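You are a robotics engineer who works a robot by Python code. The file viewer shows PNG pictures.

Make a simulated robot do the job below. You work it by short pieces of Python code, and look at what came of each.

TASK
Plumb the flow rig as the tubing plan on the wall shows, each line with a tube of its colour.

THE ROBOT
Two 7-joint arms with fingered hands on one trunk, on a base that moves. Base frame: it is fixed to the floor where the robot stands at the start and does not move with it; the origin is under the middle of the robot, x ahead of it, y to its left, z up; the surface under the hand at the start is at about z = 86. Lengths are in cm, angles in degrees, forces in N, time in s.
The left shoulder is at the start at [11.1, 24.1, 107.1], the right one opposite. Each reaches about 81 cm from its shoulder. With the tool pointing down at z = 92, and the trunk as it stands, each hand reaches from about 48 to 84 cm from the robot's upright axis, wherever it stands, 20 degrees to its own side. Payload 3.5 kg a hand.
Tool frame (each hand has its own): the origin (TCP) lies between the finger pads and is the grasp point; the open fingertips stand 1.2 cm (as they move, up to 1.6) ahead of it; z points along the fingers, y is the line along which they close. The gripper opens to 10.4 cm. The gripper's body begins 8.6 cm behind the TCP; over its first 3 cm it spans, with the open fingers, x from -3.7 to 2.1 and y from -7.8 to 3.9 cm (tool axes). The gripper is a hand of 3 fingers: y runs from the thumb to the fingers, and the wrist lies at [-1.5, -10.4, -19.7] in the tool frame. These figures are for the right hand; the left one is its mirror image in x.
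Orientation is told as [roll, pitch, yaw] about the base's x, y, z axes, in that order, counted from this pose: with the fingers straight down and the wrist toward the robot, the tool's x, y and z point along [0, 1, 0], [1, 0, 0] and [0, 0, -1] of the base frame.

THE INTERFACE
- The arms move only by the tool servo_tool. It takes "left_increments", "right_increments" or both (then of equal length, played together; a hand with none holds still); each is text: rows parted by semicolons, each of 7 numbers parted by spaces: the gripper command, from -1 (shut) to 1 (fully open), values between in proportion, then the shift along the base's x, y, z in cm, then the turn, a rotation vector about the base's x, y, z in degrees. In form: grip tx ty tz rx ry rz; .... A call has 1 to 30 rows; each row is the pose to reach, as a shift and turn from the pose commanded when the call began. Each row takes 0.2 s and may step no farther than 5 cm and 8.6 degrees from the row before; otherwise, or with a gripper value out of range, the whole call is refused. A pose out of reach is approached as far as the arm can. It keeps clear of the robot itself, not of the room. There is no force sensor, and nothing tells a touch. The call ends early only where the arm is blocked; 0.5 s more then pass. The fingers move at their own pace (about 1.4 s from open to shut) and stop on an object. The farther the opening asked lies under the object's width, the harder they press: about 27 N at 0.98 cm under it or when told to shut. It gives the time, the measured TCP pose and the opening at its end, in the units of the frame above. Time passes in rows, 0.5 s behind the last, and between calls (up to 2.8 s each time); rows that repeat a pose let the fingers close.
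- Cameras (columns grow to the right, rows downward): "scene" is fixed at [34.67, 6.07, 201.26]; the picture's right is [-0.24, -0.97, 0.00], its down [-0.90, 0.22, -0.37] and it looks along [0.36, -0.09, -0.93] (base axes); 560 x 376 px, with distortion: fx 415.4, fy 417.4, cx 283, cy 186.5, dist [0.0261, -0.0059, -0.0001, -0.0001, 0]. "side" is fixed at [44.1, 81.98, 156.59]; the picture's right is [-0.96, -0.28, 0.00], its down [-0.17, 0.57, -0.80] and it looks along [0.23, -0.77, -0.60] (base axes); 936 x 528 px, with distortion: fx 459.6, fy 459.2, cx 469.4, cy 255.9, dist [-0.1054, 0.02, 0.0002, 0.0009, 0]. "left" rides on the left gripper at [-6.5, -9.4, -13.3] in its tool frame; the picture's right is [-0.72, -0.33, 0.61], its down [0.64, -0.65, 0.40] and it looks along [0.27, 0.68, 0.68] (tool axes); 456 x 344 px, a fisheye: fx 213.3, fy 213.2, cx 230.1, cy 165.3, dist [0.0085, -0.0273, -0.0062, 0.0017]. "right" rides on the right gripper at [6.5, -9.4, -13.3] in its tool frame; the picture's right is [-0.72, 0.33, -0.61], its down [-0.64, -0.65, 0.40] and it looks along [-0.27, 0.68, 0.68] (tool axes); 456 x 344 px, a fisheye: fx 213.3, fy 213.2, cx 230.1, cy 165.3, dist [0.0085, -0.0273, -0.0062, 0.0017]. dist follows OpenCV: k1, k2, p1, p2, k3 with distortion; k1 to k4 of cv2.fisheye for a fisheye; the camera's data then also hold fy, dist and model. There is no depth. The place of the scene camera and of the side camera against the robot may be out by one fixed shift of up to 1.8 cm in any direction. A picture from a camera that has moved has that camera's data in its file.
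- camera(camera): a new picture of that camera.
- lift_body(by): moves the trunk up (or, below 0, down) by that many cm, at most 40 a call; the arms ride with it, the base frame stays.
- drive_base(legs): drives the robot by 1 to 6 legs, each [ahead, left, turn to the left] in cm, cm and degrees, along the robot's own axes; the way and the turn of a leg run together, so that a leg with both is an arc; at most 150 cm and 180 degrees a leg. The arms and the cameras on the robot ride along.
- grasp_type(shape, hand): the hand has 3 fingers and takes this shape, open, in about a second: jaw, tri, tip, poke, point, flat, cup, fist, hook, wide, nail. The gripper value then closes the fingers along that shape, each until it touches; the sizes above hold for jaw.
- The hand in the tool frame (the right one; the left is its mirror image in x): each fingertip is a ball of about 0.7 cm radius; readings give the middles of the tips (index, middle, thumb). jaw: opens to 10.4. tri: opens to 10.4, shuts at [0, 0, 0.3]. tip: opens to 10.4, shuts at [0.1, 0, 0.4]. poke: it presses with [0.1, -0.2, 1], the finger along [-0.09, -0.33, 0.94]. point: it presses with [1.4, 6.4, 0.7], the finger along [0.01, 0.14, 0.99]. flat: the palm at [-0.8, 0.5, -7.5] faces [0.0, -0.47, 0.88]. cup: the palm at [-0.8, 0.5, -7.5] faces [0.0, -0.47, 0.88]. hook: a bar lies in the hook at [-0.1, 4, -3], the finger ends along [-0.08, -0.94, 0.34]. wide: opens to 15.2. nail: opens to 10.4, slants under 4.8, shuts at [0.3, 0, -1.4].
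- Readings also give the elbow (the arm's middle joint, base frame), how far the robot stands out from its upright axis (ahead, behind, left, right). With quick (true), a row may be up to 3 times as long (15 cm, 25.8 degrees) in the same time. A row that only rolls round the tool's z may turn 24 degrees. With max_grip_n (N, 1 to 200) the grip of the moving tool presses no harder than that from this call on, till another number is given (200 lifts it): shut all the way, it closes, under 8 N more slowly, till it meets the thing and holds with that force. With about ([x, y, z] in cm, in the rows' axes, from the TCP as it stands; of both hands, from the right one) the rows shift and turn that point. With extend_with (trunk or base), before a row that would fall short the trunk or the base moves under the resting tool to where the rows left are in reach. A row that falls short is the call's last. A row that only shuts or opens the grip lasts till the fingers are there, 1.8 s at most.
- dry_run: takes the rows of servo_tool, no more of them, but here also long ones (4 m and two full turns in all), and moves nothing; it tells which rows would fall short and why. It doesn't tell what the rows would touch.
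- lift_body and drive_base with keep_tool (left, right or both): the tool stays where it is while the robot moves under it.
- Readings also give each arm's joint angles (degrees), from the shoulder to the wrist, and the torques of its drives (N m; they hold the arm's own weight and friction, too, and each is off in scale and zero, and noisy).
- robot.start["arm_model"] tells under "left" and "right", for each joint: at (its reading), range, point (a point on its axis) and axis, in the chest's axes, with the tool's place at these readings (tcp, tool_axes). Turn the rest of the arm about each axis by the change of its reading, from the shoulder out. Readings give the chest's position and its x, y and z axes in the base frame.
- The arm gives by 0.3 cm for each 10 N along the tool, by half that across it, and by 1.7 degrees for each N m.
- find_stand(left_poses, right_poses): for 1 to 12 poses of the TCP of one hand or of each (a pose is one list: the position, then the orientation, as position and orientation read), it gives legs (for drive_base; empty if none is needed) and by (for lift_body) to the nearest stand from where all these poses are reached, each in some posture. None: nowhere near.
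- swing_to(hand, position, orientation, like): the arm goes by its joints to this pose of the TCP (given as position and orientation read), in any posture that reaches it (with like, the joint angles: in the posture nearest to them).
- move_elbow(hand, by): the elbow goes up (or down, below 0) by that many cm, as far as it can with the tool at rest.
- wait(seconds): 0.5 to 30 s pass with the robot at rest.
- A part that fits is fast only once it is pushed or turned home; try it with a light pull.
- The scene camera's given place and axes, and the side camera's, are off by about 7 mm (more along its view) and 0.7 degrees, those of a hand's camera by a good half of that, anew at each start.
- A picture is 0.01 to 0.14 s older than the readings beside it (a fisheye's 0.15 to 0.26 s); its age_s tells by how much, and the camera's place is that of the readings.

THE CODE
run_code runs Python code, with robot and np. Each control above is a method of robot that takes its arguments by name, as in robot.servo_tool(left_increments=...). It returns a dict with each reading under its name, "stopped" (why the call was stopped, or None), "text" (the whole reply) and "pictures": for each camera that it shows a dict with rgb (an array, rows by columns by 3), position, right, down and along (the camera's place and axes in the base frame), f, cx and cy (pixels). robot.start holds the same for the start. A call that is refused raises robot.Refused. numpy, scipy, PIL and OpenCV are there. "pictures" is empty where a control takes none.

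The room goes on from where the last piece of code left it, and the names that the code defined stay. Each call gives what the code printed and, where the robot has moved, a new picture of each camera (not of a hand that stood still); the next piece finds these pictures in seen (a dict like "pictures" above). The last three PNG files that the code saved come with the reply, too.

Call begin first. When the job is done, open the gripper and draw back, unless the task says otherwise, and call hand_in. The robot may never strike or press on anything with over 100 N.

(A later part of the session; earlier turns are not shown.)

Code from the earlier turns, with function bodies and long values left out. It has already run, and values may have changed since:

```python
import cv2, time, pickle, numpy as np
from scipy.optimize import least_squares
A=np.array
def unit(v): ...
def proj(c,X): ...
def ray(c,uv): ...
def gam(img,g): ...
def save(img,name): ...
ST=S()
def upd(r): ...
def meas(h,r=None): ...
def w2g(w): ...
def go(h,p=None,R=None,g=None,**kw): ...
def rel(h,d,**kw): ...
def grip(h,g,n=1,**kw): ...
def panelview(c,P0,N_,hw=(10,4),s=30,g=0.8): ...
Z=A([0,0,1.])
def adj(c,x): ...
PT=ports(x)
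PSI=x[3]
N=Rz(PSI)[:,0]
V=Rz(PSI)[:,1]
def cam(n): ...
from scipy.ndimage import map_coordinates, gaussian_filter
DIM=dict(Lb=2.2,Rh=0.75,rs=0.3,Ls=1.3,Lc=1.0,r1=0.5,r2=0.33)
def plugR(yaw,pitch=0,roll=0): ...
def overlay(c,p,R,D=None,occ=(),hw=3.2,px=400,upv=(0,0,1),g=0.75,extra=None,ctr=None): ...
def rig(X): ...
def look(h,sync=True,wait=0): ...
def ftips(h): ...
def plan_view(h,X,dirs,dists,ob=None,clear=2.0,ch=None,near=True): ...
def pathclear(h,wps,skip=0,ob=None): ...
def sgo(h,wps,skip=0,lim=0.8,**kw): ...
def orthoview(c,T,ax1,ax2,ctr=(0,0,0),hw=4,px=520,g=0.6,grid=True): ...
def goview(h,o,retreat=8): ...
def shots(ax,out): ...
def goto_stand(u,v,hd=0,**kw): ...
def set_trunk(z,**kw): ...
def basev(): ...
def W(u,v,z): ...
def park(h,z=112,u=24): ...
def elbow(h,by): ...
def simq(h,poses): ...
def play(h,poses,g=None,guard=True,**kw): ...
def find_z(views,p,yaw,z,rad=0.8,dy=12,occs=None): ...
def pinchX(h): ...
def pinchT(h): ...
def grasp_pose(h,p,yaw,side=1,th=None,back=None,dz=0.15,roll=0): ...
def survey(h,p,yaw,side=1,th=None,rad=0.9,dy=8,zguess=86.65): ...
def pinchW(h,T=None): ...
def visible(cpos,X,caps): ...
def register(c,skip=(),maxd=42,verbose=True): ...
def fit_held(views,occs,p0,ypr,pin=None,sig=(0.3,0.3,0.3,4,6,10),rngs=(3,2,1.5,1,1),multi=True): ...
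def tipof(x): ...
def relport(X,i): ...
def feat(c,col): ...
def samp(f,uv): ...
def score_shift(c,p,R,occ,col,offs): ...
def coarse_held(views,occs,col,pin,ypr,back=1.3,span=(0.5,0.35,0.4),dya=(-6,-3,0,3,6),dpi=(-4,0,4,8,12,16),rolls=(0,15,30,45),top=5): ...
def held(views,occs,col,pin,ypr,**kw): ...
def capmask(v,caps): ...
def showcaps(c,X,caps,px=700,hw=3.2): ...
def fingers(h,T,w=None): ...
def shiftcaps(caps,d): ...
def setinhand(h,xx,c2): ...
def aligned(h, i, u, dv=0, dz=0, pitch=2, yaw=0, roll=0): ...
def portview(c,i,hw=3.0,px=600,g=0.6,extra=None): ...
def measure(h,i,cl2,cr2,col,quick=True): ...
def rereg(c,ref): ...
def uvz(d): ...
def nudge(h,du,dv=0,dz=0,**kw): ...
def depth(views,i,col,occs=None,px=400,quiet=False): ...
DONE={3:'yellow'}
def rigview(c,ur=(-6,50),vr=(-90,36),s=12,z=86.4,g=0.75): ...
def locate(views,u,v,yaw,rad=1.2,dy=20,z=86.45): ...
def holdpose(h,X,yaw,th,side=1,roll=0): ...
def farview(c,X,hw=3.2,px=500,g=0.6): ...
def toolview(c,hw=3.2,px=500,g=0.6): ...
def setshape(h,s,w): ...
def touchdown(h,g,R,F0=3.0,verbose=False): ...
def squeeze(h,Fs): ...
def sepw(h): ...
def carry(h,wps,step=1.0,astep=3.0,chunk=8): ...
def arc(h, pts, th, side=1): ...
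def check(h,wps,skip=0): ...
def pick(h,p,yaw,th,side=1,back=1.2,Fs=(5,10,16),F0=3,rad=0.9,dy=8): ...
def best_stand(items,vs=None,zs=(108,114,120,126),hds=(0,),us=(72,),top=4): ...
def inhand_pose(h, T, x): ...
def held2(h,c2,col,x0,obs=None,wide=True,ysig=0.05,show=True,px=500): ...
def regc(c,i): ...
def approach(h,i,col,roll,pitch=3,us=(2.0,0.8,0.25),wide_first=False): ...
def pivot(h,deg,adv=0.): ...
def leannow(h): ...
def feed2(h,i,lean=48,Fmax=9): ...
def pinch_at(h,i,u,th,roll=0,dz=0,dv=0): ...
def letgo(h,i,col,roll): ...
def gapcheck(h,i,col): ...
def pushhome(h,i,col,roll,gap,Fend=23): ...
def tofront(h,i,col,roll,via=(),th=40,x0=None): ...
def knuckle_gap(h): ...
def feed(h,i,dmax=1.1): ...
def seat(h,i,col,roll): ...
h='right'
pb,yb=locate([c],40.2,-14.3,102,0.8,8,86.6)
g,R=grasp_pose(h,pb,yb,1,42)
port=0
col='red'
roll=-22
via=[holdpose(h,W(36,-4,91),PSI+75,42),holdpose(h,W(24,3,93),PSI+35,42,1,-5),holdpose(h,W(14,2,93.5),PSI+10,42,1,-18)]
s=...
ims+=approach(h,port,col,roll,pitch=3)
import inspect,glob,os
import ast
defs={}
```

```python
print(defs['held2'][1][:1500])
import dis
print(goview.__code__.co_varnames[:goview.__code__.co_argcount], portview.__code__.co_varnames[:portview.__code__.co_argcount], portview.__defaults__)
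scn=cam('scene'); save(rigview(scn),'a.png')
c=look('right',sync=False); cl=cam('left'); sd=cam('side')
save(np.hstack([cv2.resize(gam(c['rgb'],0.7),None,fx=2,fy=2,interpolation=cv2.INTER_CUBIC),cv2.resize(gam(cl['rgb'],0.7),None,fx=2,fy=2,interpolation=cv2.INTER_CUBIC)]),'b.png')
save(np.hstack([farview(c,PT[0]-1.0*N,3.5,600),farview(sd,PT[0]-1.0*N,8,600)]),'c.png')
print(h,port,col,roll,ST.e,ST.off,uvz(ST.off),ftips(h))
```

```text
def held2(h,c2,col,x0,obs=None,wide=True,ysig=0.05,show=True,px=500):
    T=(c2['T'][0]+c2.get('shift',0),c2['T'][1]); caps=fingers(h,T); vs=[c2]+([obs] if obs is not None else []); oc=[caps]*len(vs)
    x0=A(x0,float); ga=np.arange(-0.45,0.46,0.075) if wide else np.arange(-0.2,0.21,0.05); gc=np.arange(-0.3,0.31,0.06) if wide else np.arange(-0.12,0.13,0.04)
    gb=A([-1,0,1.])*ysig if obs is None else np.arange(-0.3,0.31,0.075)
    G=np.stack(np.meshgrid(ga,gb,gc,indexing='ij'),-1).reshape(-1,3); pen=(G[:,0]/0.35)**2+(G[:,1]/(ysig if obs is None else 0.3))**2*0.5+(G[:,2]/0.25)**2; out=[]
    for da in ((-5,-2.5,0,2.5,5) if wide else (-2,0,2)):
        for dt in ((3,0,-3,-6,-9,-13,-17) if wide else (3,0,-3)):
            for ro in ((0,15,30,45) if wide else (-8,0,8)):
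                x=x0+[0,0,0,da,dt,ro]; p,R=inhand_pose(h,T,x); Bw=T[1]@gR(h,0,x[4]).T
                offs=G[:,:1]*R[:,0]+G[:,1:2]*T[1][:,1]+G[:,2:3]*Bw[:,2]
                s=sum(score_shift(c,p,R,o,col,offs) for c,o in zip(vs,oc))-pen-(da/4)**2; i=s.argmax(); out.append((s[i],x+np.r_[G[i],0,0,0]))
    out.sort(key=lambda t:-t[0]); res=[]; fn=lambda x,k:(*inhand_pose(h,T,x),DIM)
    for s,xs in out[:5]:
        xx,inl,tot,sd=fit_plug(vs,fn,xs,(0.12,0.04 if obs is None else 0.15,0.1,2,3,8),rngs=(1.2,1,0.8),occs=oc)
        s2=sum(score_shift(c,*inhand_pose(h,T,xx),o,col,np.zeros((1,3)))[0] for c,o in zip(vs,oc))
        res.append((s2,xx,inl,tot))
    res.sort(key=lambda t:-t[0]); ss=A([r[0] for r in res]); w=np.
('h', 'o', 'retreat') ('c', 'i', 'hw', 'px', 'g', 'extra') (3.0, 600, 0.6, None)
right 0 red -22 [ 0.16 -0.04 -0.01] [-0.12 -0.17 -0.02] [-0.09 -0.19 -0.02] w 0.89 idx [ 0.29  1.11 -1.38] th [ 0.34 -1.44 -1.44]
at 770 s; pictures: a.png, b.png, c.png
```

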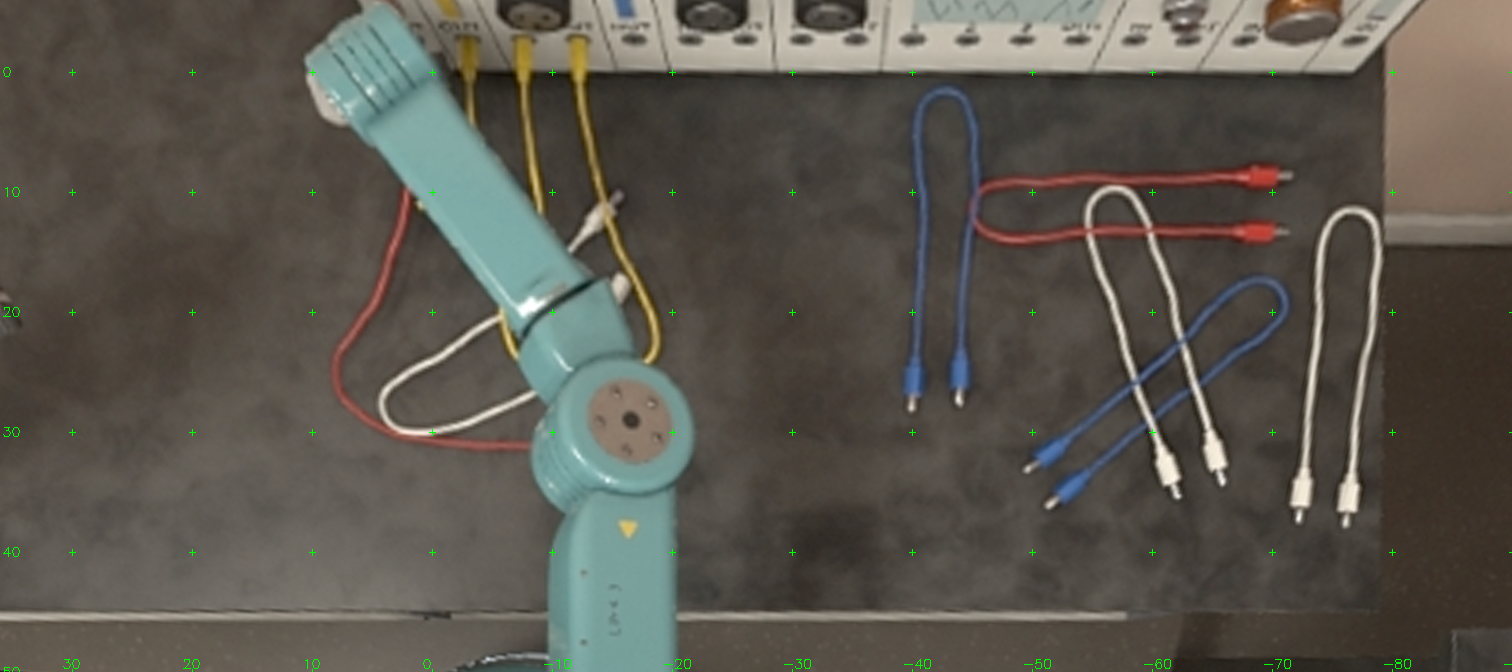

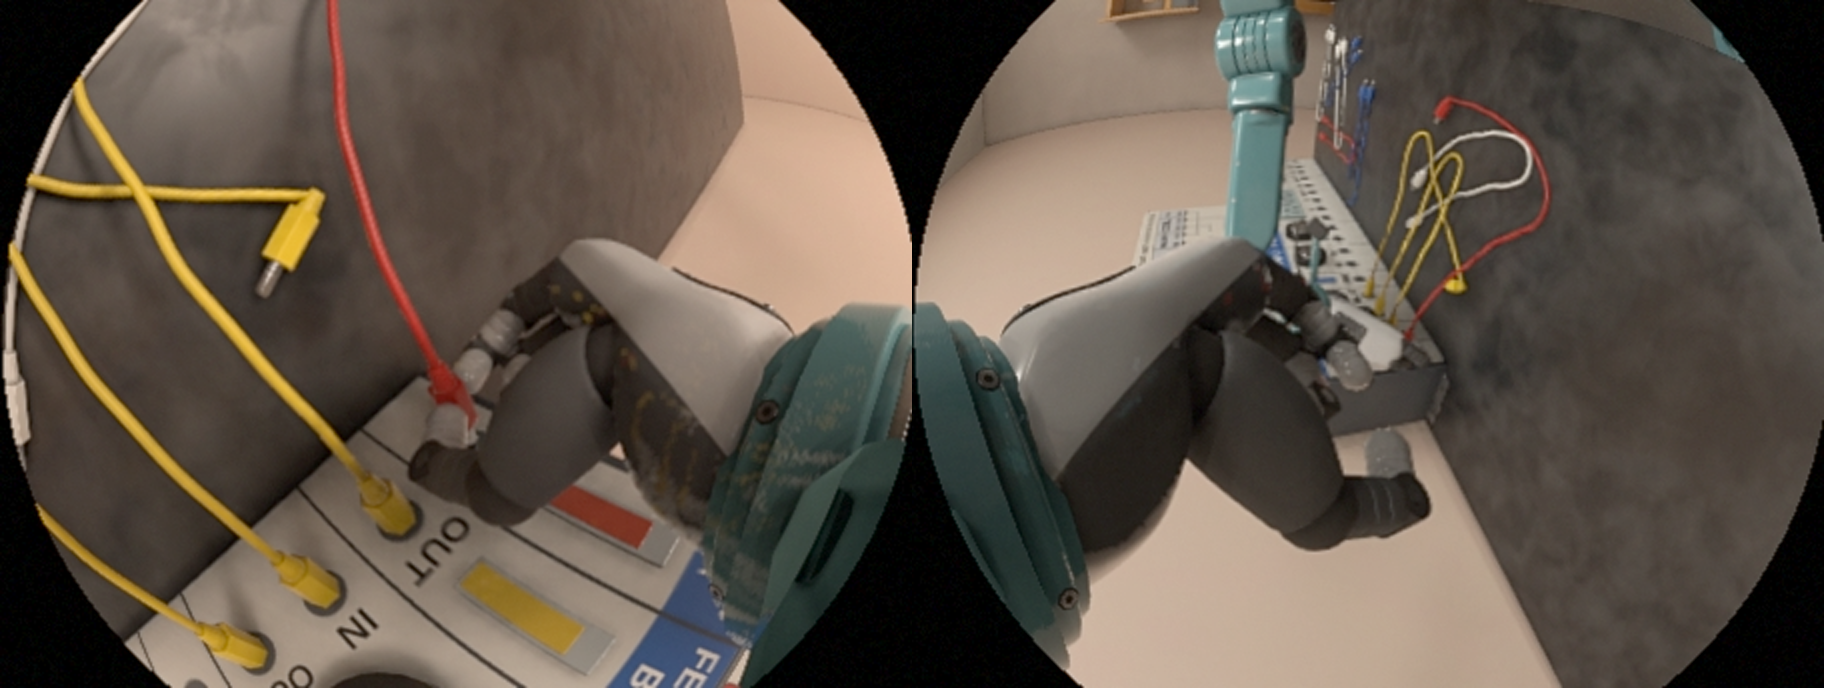

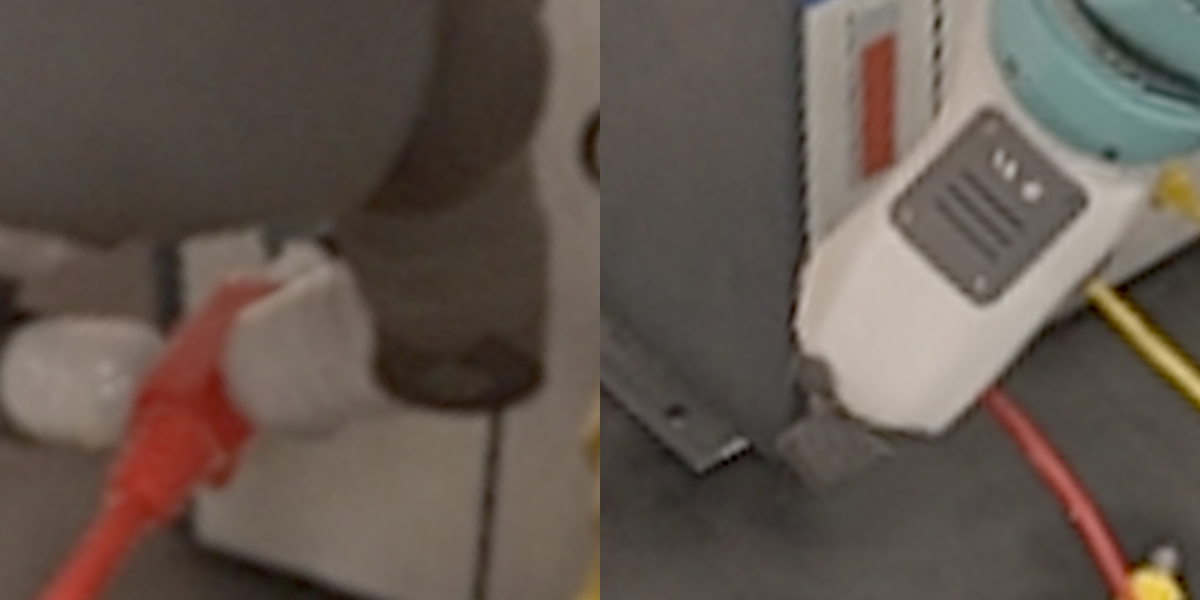

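```python
c2=regc(c,0)
s=50
P0=PT[2]+2*Z
im=panelview(c2,P0,N,(12,6),s,0.7).copy()
for i in range(6):
    d=PT[i]-P0; x=(12-d@V)*s; y=(6-d[2])*s
    cv2.circle(im,(int(x*8),int(y*8)),int(1.05*s*8),(0,255,0),1,cv2.LINE_AA,3); cv2.drawMarker(im,(int(x),int(y)),(0,255,0),cv2.MARKER_CROSS,8,1)
save(im,'a.png')
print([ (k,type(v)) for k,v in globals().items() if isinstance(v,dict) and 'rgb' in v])
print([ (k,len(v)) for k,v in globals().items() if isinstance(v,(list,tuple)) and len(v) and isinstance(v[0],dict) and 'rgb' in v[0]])
print(DIM)
```

```text
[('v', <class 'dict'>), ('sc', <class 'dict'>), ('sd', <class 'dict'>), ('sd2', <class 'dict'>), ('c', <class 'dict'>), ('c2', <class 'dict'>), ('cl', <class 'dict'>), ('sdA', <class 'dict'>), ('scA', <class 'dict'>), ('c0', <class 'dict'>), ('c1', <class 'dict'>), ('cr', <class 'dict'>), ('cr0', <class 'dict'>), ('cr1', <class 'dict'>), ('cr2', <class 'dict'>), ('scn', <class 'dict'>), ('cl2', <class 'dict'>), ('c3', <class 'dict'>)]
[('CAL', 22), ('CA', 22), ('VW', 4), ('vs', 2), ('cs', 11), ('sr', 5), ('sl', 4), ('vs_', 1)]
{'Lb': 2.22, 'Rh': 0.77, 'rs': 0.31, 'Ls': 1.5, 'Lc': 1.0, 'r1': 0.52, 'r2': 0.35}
at 770 s; pictures: a.png
```

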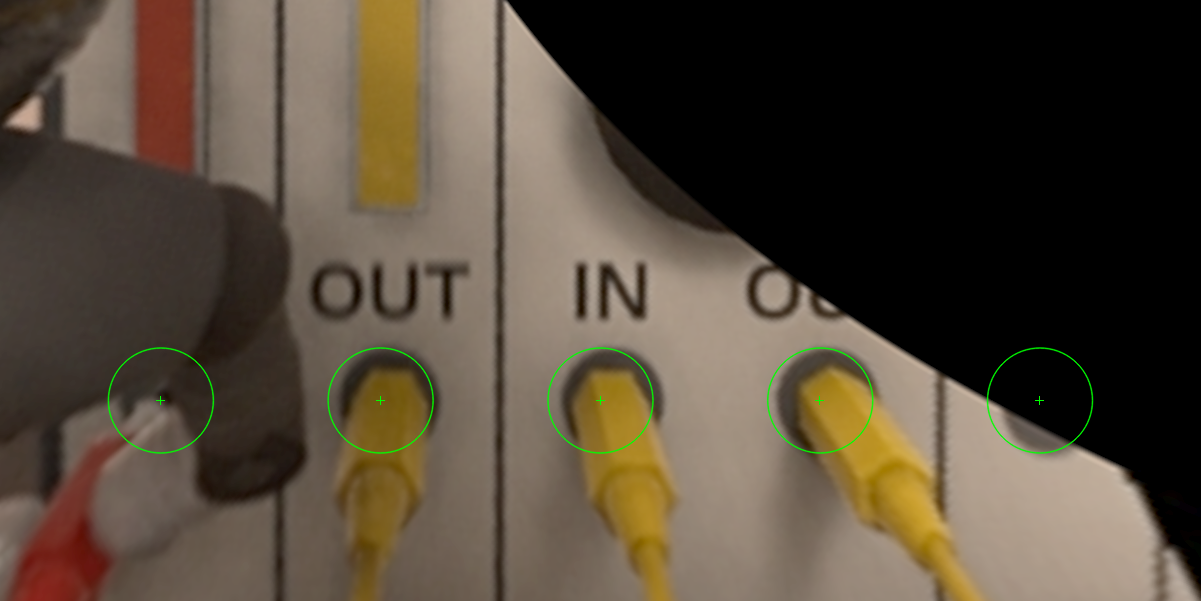

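```python
src='''
def ringobs(c,i,caps,rng=0.35,R0=0.97):
    an=np.radians(np.arange(0,360,10)); dirs=np.cos(an)[:,None]*V+np.sin(an)[:,None]*Z
    ts=np.arange(-rng-0.2,rng+0.2001,0.025); X=PT[i]+dirs[:,None]*(R0+ts)[None,:,None]
    uv=proj(c,X.reshape(-1,3)); H,W_=c['rgb'].shape[:2]
    if not(5<uv[:,0].mean()<W_-5 and 5<uv[:,1].mean()<H-5): return []
    f=c['rgb'].astype(np.float32)
    col=np.stack([map_coordinates(f[...,k],[uv[:,1],uv[:,0]],order=3,mode='nearest',prefilter=False) for k in range(3)],-1).reshape(len(an),len(ts),3)
    g=col.mean(2); out=[]; oc=list(caps)+[(PT[j]-0.6*N,PT[j]-3.0*N,0.9) for j in DONE if abs(j-i)<=1]
    for a in range(len(an)):
        if oc and visible(c['position'],PT[i]+dirs[a]*R0-0.05*N,oc)<0.02: continue
        d=np.gradient(g[a]); j=8+np.argmax(d[8:-8]); lo=g[a,j-8:j-5].mean(); hi=g[a,j+6:j+9].mean()
        ci=col[a,j-8:j-5].mean(0); co=col[a,j+6:j+9].mean(0)
        if hi<70 or lo>0.75*hi or lo<15 or j in(8,len(ts)-9): continue
        if (ci.max()-ci.min())/ci.max()>0.35 or (co.max()-co.min())/co.max()>0.35: continue
        w=np.clip(d[j-6:j+7]-0.5*d[j],0,None); t=(w*ts[j-6:j+7]).sum()/w.sum()
        out.append((i,proj(c,PT[i]+dirs[a]*(R0+t))))
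    return out
def register2(c,caps=None,maxd=30,verbose=True,start=None):
    if caps is None: caps=fingers(c['name'],c['T']) if 'T' in c else []
    x=np.zeros(7); x[6]=RING
    if start is not None: x[:3]=start
    for it,rng in enumerate((0.45,0.25,0.18)):
        cur=adj(c,x[:6]); obs=[]
        for i in range(18):
            if np.linalg.norm(c['position']-PT[i])>maxd: continue
            o=ringobs(cur,i,shiftcaps(caps,x[:3]),rng,x[6])
            if len(o)>=7: obs+=o
        if len(obs)<10:
            if verbose: print('register2: no rings')
            d=dict(c); d['nport']=0; return d
        idx=A([o[0] for o in obs]); uv=A([o[1] for o in obs])
        def rs(x):
            cc=adj(c,x[:6]); r=A([ray(cc,u) for u in uv]); t=((PT[idx]-cc['position'])@N)/(r@N); P=cc['position']+r*t[:,None]
            return np.r_[(np.linalg.norm(P-PT[idx],axis=1)-x[6])/0.05,x[:3]/0.25,x[3:6]/0.15,(x[6]-RING)/0.03]
        so=least_squares(rs,x,loss='cauchy',f_scale=1.5,max_nfev=15); x=so.x
    cur=adj(c,x[:6]); cur['nport']=len(set(idx)); cur['shift']=cur['position']-c['position']
    if verbose: print('register2',{int(i)+1:int((idx==i).sum()) for i in sorted(set(idx))},'shift uvz',uvz(cur['shift']),'rot',x[3:6],'R %.3f'%x[6],'rms %.3f'%(np.median(np.abs(so.fun[:-7]))*0.05*1.48))
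    return cur
RING=0.97
'''
open('lib33.py','w').write(src); exec(src)
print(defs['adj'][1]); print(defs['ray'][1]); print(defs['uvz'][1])
import time; t0=time.time()
c3=register2(c); print(time.time()-t0)
for k,v in list(globals().items()):
    if isinstance(v,dict) and 'rgb' in v and 'T' in v and k in('c0','c1','cr','cr0','cr1','cr2','cl2'):
        print(k,rig(v['position'])); a=register(v,skip=DONE); b=register2(v,caps=[])
```

```text
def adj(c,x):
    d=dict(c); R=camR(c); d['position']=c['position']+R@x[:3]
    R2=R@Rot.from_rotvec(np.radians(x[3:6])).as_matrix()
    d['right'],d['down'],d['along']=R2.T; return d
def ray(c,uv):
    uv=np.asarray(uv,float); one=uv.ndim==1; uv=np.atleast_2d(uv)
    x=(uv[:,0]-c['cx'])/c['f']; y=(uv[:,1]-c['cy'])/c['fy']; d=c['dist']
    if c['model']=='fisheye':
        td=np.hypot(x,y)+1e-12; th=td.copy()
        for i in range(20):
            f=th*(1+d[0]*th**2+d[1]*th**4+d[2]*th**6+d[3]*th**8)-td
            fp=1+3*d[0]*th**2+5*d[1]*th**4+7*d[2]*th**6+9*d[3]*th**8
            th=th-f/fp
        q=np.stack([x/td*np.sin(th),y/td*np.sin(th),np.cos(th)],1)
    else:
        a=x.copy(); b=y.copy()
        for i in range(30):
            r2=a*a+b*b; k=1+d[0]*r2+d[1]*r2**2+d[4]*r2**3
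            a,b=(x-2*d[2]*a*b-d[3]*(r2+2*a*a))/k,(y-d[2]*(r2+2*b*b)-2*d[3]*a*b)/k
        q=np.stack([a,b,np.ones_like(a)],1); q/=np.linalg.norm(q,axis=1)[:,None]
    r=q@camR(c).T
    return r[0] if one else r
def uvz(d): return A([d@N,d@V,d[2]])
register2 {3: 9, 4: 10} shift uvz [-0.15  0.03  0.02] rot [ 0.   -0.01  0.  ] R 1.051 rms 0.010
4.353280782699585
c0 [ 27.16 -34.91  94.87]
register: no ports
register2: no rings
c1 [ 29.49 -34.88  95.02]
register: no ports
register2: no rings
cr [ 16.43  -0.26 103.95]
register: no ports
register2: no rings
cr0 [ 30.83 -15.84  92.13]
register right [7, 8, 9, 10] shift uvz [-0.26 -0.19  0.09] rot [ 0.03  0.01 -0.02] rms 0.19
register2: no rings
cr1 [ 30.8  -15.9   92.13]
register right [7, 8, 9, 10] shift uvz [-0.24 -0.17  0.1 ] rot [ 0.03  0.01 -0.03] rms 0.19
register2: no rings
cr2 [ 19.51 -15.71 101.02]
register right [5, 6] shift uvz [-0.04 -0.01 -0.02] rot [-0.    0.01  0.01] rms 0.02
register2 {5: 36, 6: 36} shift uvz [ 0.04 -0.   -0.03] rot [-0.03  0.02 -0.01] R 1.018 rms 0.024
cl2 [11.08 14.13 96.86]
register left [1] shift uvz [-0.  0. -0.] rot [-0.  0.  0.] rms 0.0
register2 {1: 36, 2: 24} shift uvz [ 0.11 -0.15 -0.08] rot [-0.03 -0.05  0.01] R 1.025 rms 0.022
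at 770 s; pictures: none, as the robot has not moved
```

```python
src=src.replace("shiftcaps(caps,x[:3])","shiftcaps(caps,cur['position']-c['position'])").replace("RING=0.97","RING=1.02").replace("(x[6]-RING)/0.03","(x[6]-RING)/0.01").replace("    if start is not None: x[:3]=start\n","    if start is not None: x[:3]=camR(c).T@start\n").replace("(PT[j]-0.6*N,PT[j]-3.0*N,0.9)","(PT[j]-0.75*N,PT[j]-3.0*N,0.82)").replace("hi<70","hi<55")
src+='''
def regc(c,i):
    c2=register(c,skip=DONE,verbose=False)
    if c2['nport']<2:
        c3=register2(c,verbose=False,start=c2.get('shift',ST.off*0.5))
        if c3['nport']>0: c2=c3
    if c2['nport']==0:
        c2=dict(c); c2['shift']=ST.off.copy(); c2['position']=c['position']+ST.off; c2['nport']=0
    return c2
'''
open('lib33.py','w').write(src); exec(src)
c3=register2(c)
c2=regc(c,0)
xm,tp,ims=held2(h,c2,col,ST.xh,wide=False,show=True,px=500); e=relport(tp,0); print(e)
for k in range(2):
    if np.hypot(e[1],e[2])<0.05: break
    nudge(h,e[0]-0.25,-e[1],-e[2]); c=look(h,sync=False,wait=0.5); c2=regc(c,0)
    xm,tp,ims=held2(h,c2,col,ST.xh,wide=False,show=False,px=500); e=relport(tp,0); print('  fix tip',e,'ports',c2['nport'],uvz(c2['shift']))
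ST.e=e; ST.c2=c2
p,R=inhand_pose(h,(c2['T'][0]+c2['shift'],c2['T'][1]),xm)
save(np.hstack([overlay(c2,p,R,occ=shiftcaps(fingers(h,c2['T']),c2['shift']),px=600,hw=2.5,g=0.55,extra=PT[0]-np.arange(0,1.1,0.5)[:,None]*N),farview(c2,p-R[:,0]*0.9,2.5,600,0.55)]),'a.png')
```

```text
register2 {3: 10, 4: 10} shift uvz [-0.29  0.07  0.08] rot [-0.   -0.02  0.  ] R 1.024 rms 0.013
inhand [ 1.   -0.19 -0.19 -2.65 29.23 11.43] scores [24.8 23.9 23.9 23.3 23. ] inl 31 46 tip(tool) [-1.84 -0.31 -0.07] sd [0.01 0.01 0.01]
[0.38 0.29 0.12]
  fix tip [0.26 0.04 0.21] ports 2 [-0.22 -0.06  0.15]
  fix tip [0.22 0.08 0.12] ports 2 [-0.22  0.02  0.18]
at 772 s; pictures: scene, right, side, a.png
```

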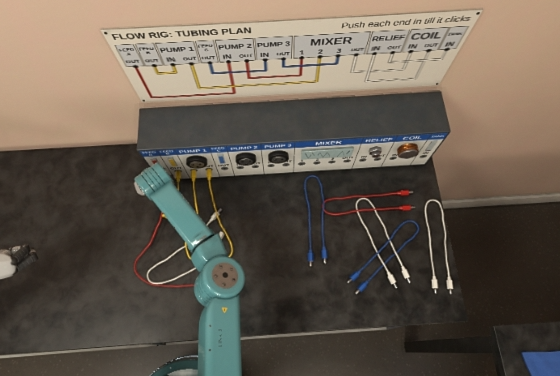

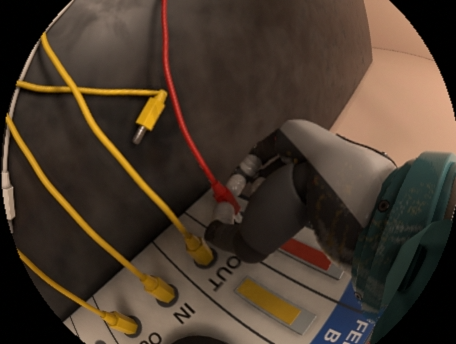

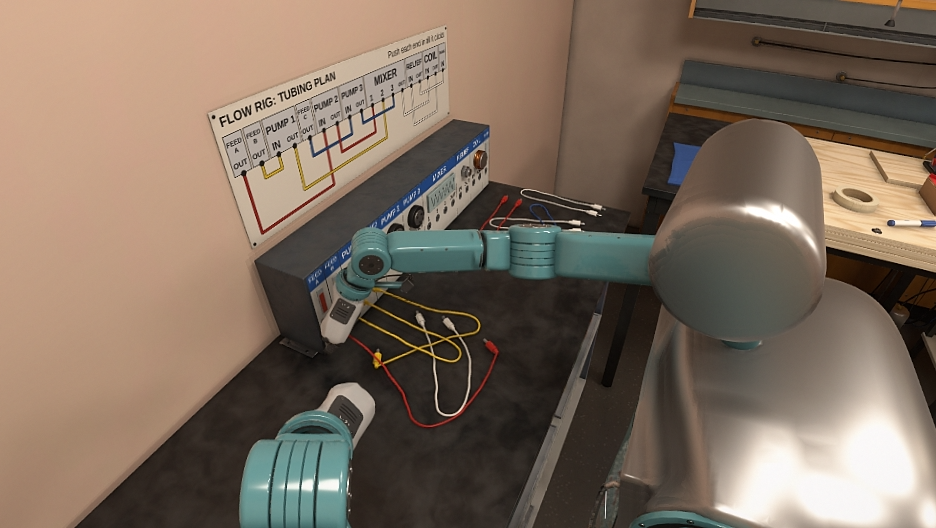

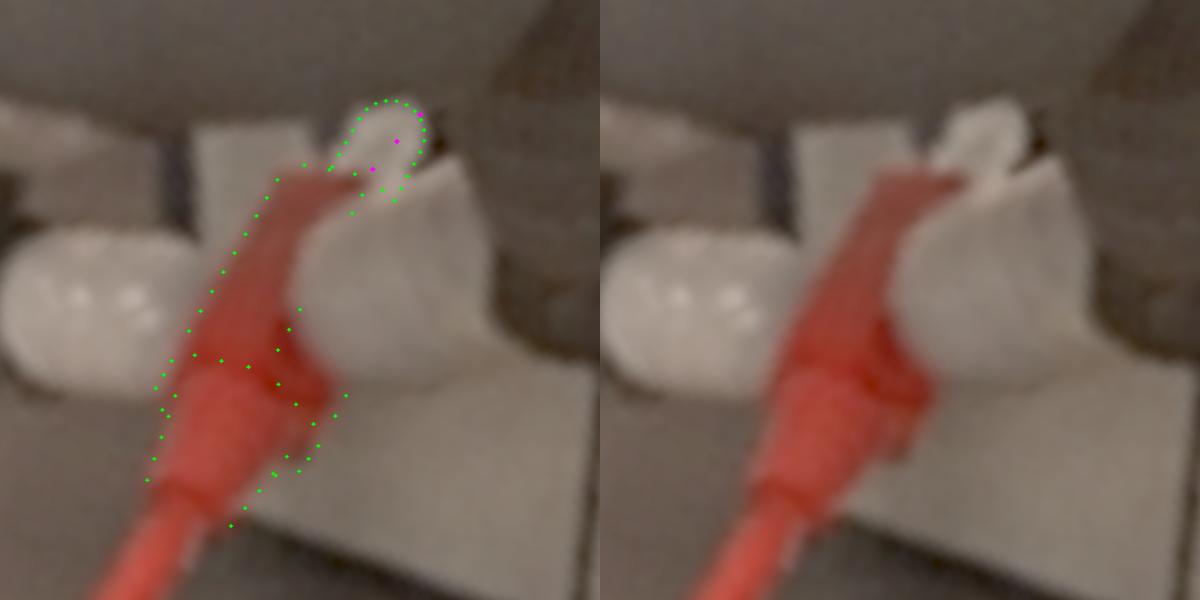

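```python
ST.e=A([0.22,0.15,0.12])
g=seat(h,0,'red',-22); print(g,DONE)
```

```text
feed [(-0.12, 2.6), (-0.07, 6.8)] F [-6.82 -1.13 -1.98] m [ 0.08  0.08 -0.05] lean 33 w 0.82 idx [ 0.36  0.94 -1.4 ] th [ 0.26 -1.34 -1.45] False
Traceback (most recent call last):
  File "code95", line 2, in <module>
    g=seat(h,0,'red',-22); print(g,DONE)
Halt
at 776 s; pictures: scene, right, side, a.png
```

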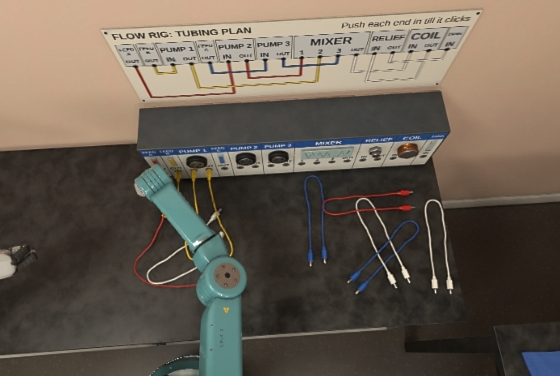

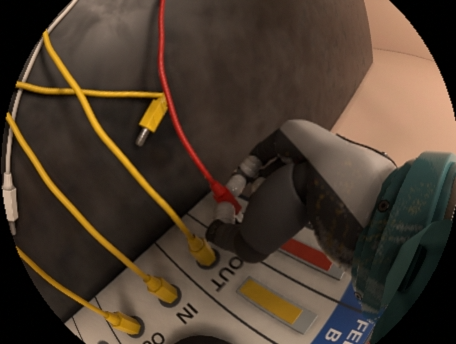

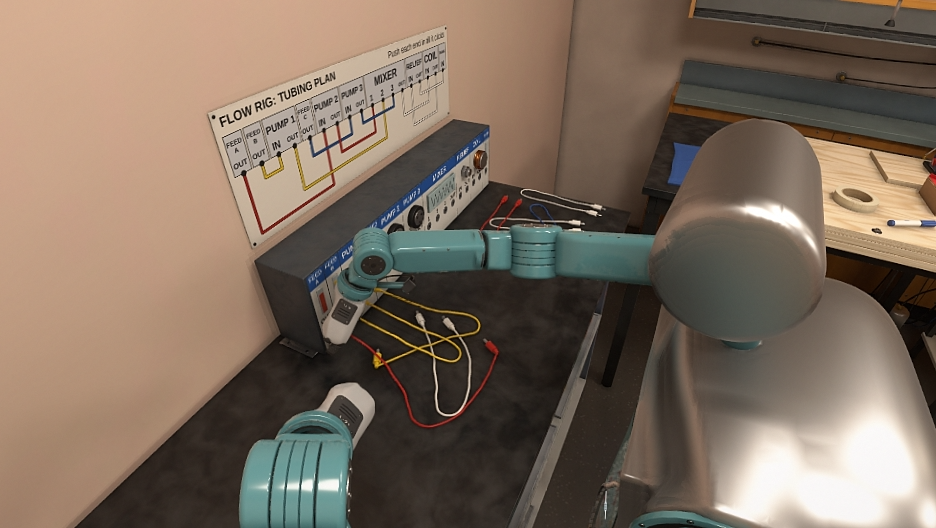

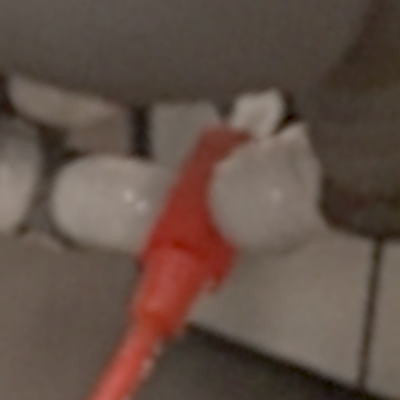

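```python
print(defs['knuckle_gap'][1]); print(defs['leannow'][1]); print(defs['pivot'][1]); print(knuckle_gap(h),leannow(h))
X=PT[0]-1.2*N
o=plan_view('left',X,[unit(-V+0.25*N-0.0*Z),unit(-V+0.5*N-0.15*Z),unit(-V+0.8*N-0.2*Z)],(11,13,16))
for t in o[:6]: print(round(t[0],1),rig(t[1]),t[3])
```

```text
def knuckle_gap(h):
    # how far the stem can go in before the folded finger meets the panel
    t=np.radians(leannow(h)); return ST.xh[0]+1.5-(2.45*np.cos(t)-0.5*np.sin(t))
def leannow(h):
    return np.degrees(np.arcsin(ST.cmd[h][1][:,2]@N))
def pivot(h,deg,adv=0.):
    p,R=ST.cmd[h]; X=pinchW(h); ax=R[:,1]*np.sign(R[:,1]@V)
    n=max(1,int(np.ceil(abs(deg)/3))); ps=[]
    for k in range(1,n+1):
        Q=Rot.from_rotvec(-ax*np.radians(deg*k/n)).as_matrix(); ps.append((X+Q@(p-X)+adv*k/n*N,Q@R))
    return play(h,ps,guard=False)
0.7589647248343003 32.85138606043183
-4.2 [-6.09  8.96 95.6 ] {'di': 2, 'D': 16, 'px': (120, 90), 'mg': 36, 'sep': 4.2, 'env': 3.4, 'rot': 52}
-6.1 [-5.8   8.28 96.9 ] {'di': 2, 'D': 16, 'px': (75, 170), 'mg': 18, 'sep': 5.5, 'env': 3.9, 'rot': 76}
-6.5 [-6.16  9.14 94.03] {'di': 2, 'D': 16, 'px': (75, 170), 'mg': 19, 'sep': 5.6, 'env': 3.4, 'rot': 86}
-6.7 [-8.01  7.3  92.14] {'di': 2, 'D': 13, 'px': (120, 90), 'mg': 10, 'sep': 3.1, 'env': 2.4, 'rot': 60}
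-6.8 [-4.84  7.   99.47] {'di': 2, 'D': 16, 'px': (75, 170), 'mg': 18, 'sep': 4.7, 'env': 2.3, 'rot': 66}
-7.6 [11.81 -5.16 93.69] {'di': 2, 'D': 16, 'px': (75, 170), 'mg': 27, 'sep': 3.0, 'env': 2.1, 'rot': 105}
at 776 s; pictures: none, as the robot has not moved
```

```python
ok=goview('left',o[:1]); print(ok)
cl=look('left',wait=0.5); cl2=register2(cl,caps=fingers('right',meas('right')))
c=look(h,sync=False); c2=regc(c,0); print(uvz(c2['shift']))
xm,tp,ims=held2(h,c2,col,ST.xh,wide=False,show=True,px=500); print(relport(tp,0))
p,R=inhand_pose(h,(c2['T'][0]+c2['shift'],c2['T'][1]),xm)
save(np.hstack([overlay(cl2,p,R,px=600,hw=4,g=0.55,extra=PT[0]-np.arange(0,1.1,0.5)[:,None]*N),farview(cl2,p-R[:,0]*0.9,4,600,0.55)]),'a.png')
```

```text
view {'di': 2, 'D': 16, 'px': (120, 90), 'mg': 36, 'sep': 4.2, 'env': 3.4, 'rot': 52}
True
register2: no rings
[-0.35 -0.04  0.17]
inhand [ 0.99 -0.19 -0.21 -1.55 18.39 16.22] scores [28.8 28.6 27.  26.6 26.3] inl 38 49 tip(tool) [-2.05 -0.26 -0.47] sd [0.   0.02 0.02]
[ 0.58 -0.01  0.05]
at 781 s; pictures: scene, left, side, a.png
```

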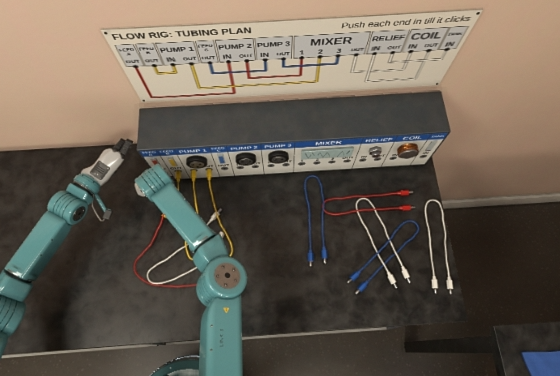

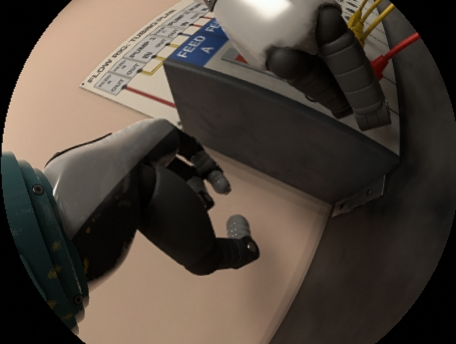

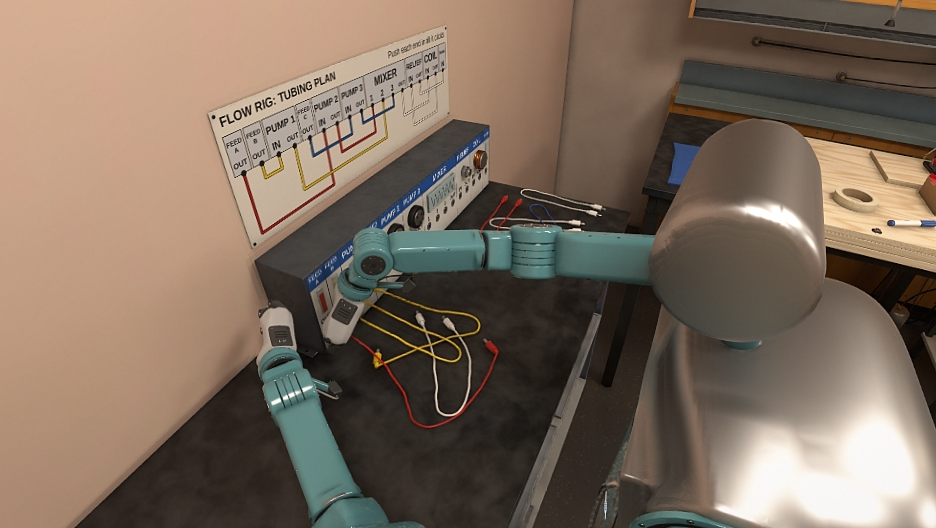

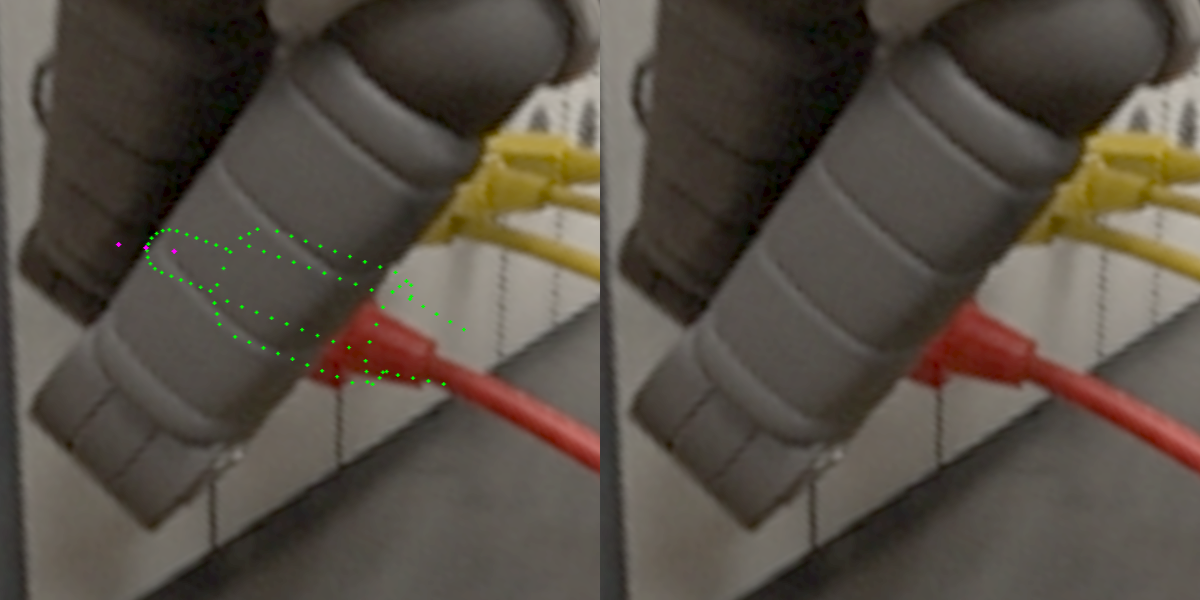

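```python
p,R=ST.cmd['left']; go('left',p-8*N+3*V+4*Z,R); park('left')
nudge(h,-2.5)
wp=[holdpose(h,W(8,3,91.5),PSI,36,1,-10),holdpose(h,W(11,7,89.5),PSI,38,1,0)]
print(check(h,wp)); print(carry(h,wp))
c=look(h,wait=0.5); scn=cam('scene'); save(rigview(scn),'a.png'); save(toolview(c,3,400,0.55),'b.png'); print(ftips(h))
```

```text
elbow left -> 107.24 
margins [44, 45] clear [20.5, 1.5] every row is in reach

True
True
w 0.75 idx [ 0.37  1.   -1.3 ] th [ 0.18 -1.25 -1.46]
at 793 s; pictures: scene, right, left, side, a.png, b.png
```

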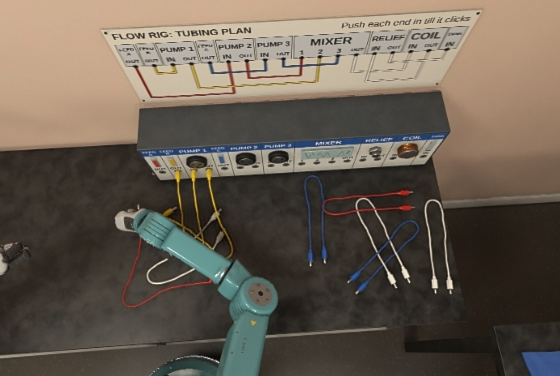

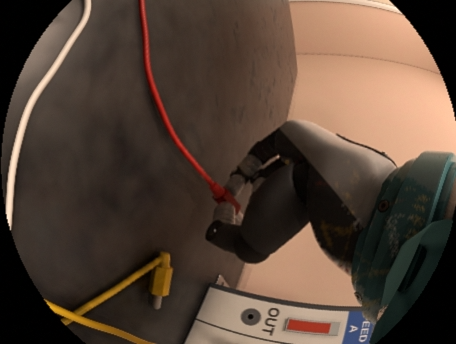

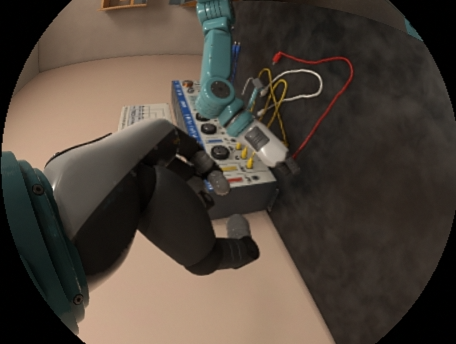

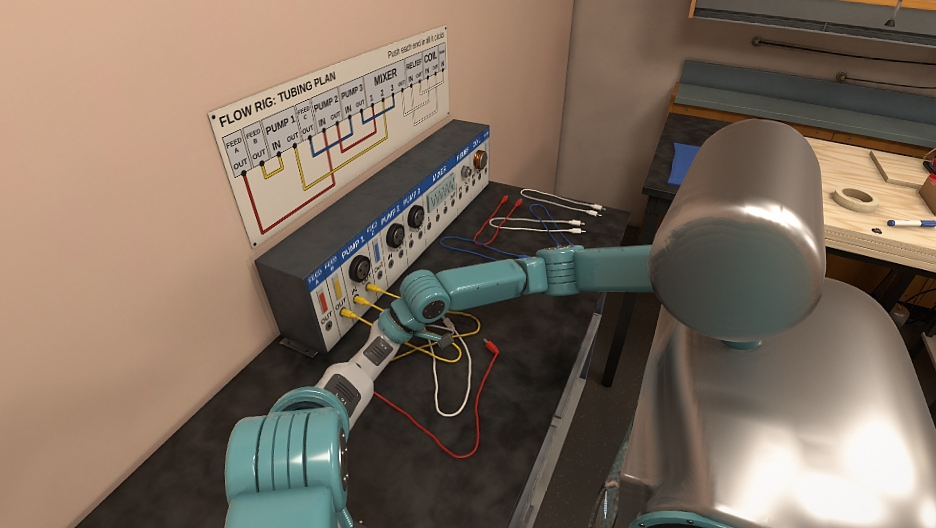

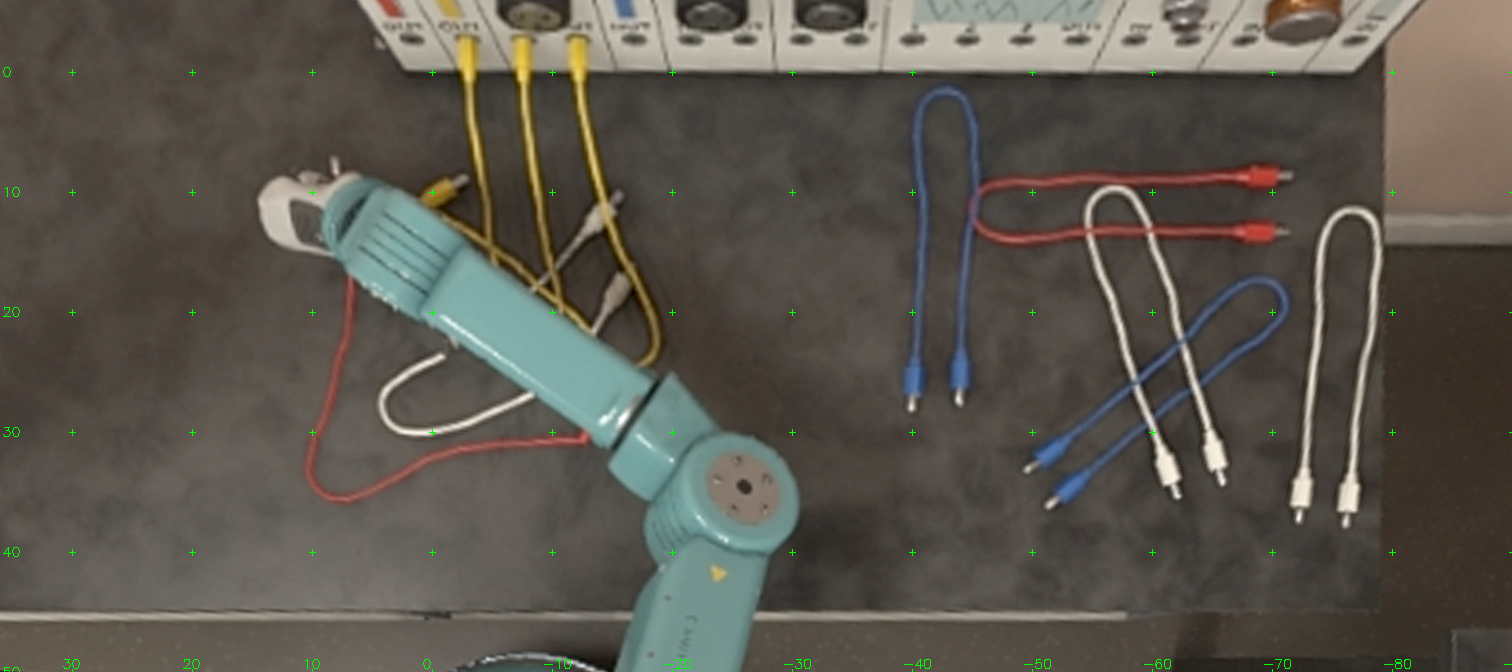

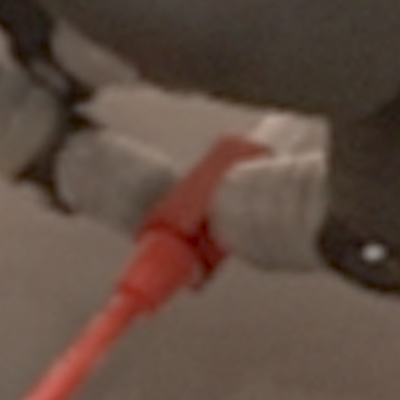

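```python
carry(h,[holdpose(h,W(9.5,7,87.9),PSI,28,1,0)]); carry(h,[holdpose(h,W(9.0,7,87.1),PSI,28,1,0)],step=0.4)
upd(robot.wait(seconds=0.5)); c0=look(h,sync=False)
grip(h,w2g(2.4),2,max_grip_n=200); upd(robot.wait(seconds=0.5)); c1=look(h,sync=False)
rel(h,Z*5-2*N,step=1); c=look(h,wait=0.5)
p,y=locate([c],7.8,7,0,rad=1.5,dy=25)
save(np.hstack([toolview(c0,3,400,0.55),toolview(c1,3,400,0.55),overlay(c,p,plugR(y),px=400)]),'a.png')
```

```text
plug [7.52 7.38] -0.8 [5.63, 59.2, 67.0]
at 800 s; pictures: scene, right, side, a.png
```

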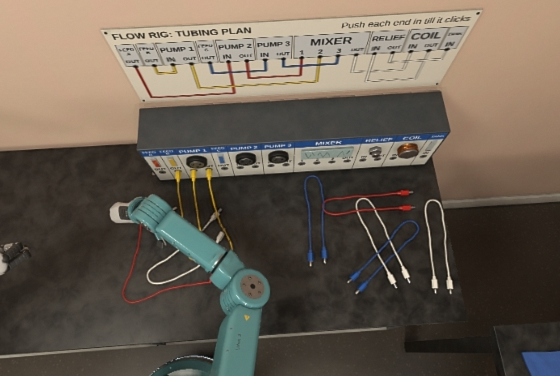

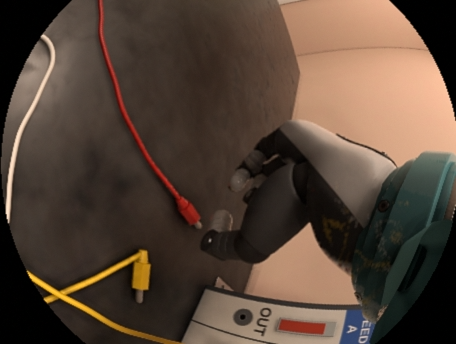

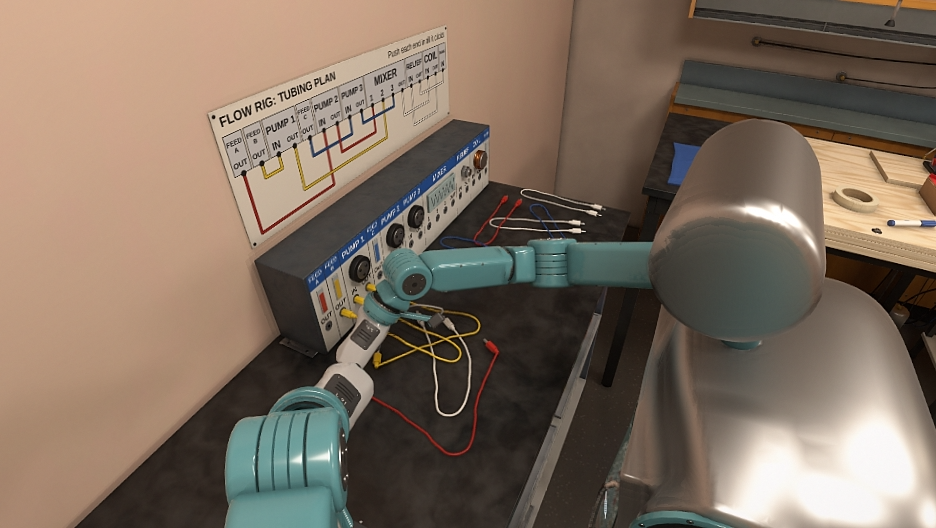

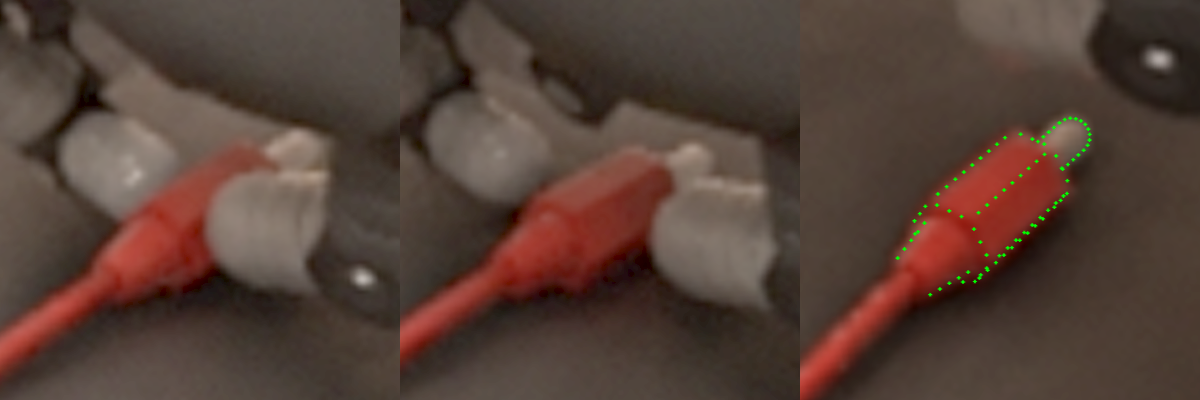

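```python
pp,yy,ims=pick(h,p,y,42,1,back=1.55,Fs=(5,10,18)); rel(h,[0,0,3],step=0.6)
save(np.hstack(ims),'b.png')
ims=tofront(h,0,'red',-22)
ims+=approach(h,0,'red',-22,pitch=3)
save(np.hstack(ims),'a.png'); print(knuckle_gap(h),leannow(h))
```

```text
survey [ 81.7   38.09  86.52 -10.1    0.28] moved [-0.06 -0.17 -0.13] inl 165 189
touch dz -0.00 at [ 0.05 -0.09  0.18] F [3.23 0.9  3.23] w 2.42 idx [ 0.19  1.83 -1.45] th [ 0.16 -2.   -1.56]
squeezed (5, 10, 18) w 1.02 idx [ 0.38  1.07 -1.44] th [ 0.34 -1.23 -1.67]
margins [44] clear [21.0, 2.1] every row is in reach

inhand [ 1.22 -0.21 -0.1  -2.38 31.97  4.74] scores [19.5 18.8 18.6 18.2 18.1] inl 25 35 tip(tool) [-2.   -0.32  0.08] sd [0.05 0.12 0.08]
w 0.89 idx [ 0.38  1.07 -1.44] th [ 0.28 -1.4  -1.48] tip [ 5.22 -0.35  0.67] ports 0
 u 2.0 tip [ 2.01  0.2  -0.02] ports 0 shift [-0.35 -0.04  0.17] x [ 1.17 -0.2  -0.11 -1.64 31.49  3.14]
 u 0.8 tip [ 0.69 -0.01 -0.16] ports 2 shift [-0.37 -0.14  0.23] x [ 1.18 -0.2  -0.08  0.35 30.53  8.52]
 u 0.25 tip [ 0.33  0.02 -0.12] ports 2 shift [-0.18  0.05  0.16] x [ 1.12 -0.2  -0.05  0.45 34.12 10.21]
  fix tip [ 0.43 -0.    0.05] ports 2
0.7853758953414967 33.382709731297226
at 824 s; pictures: scene, right, side, b.png, a.png
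```

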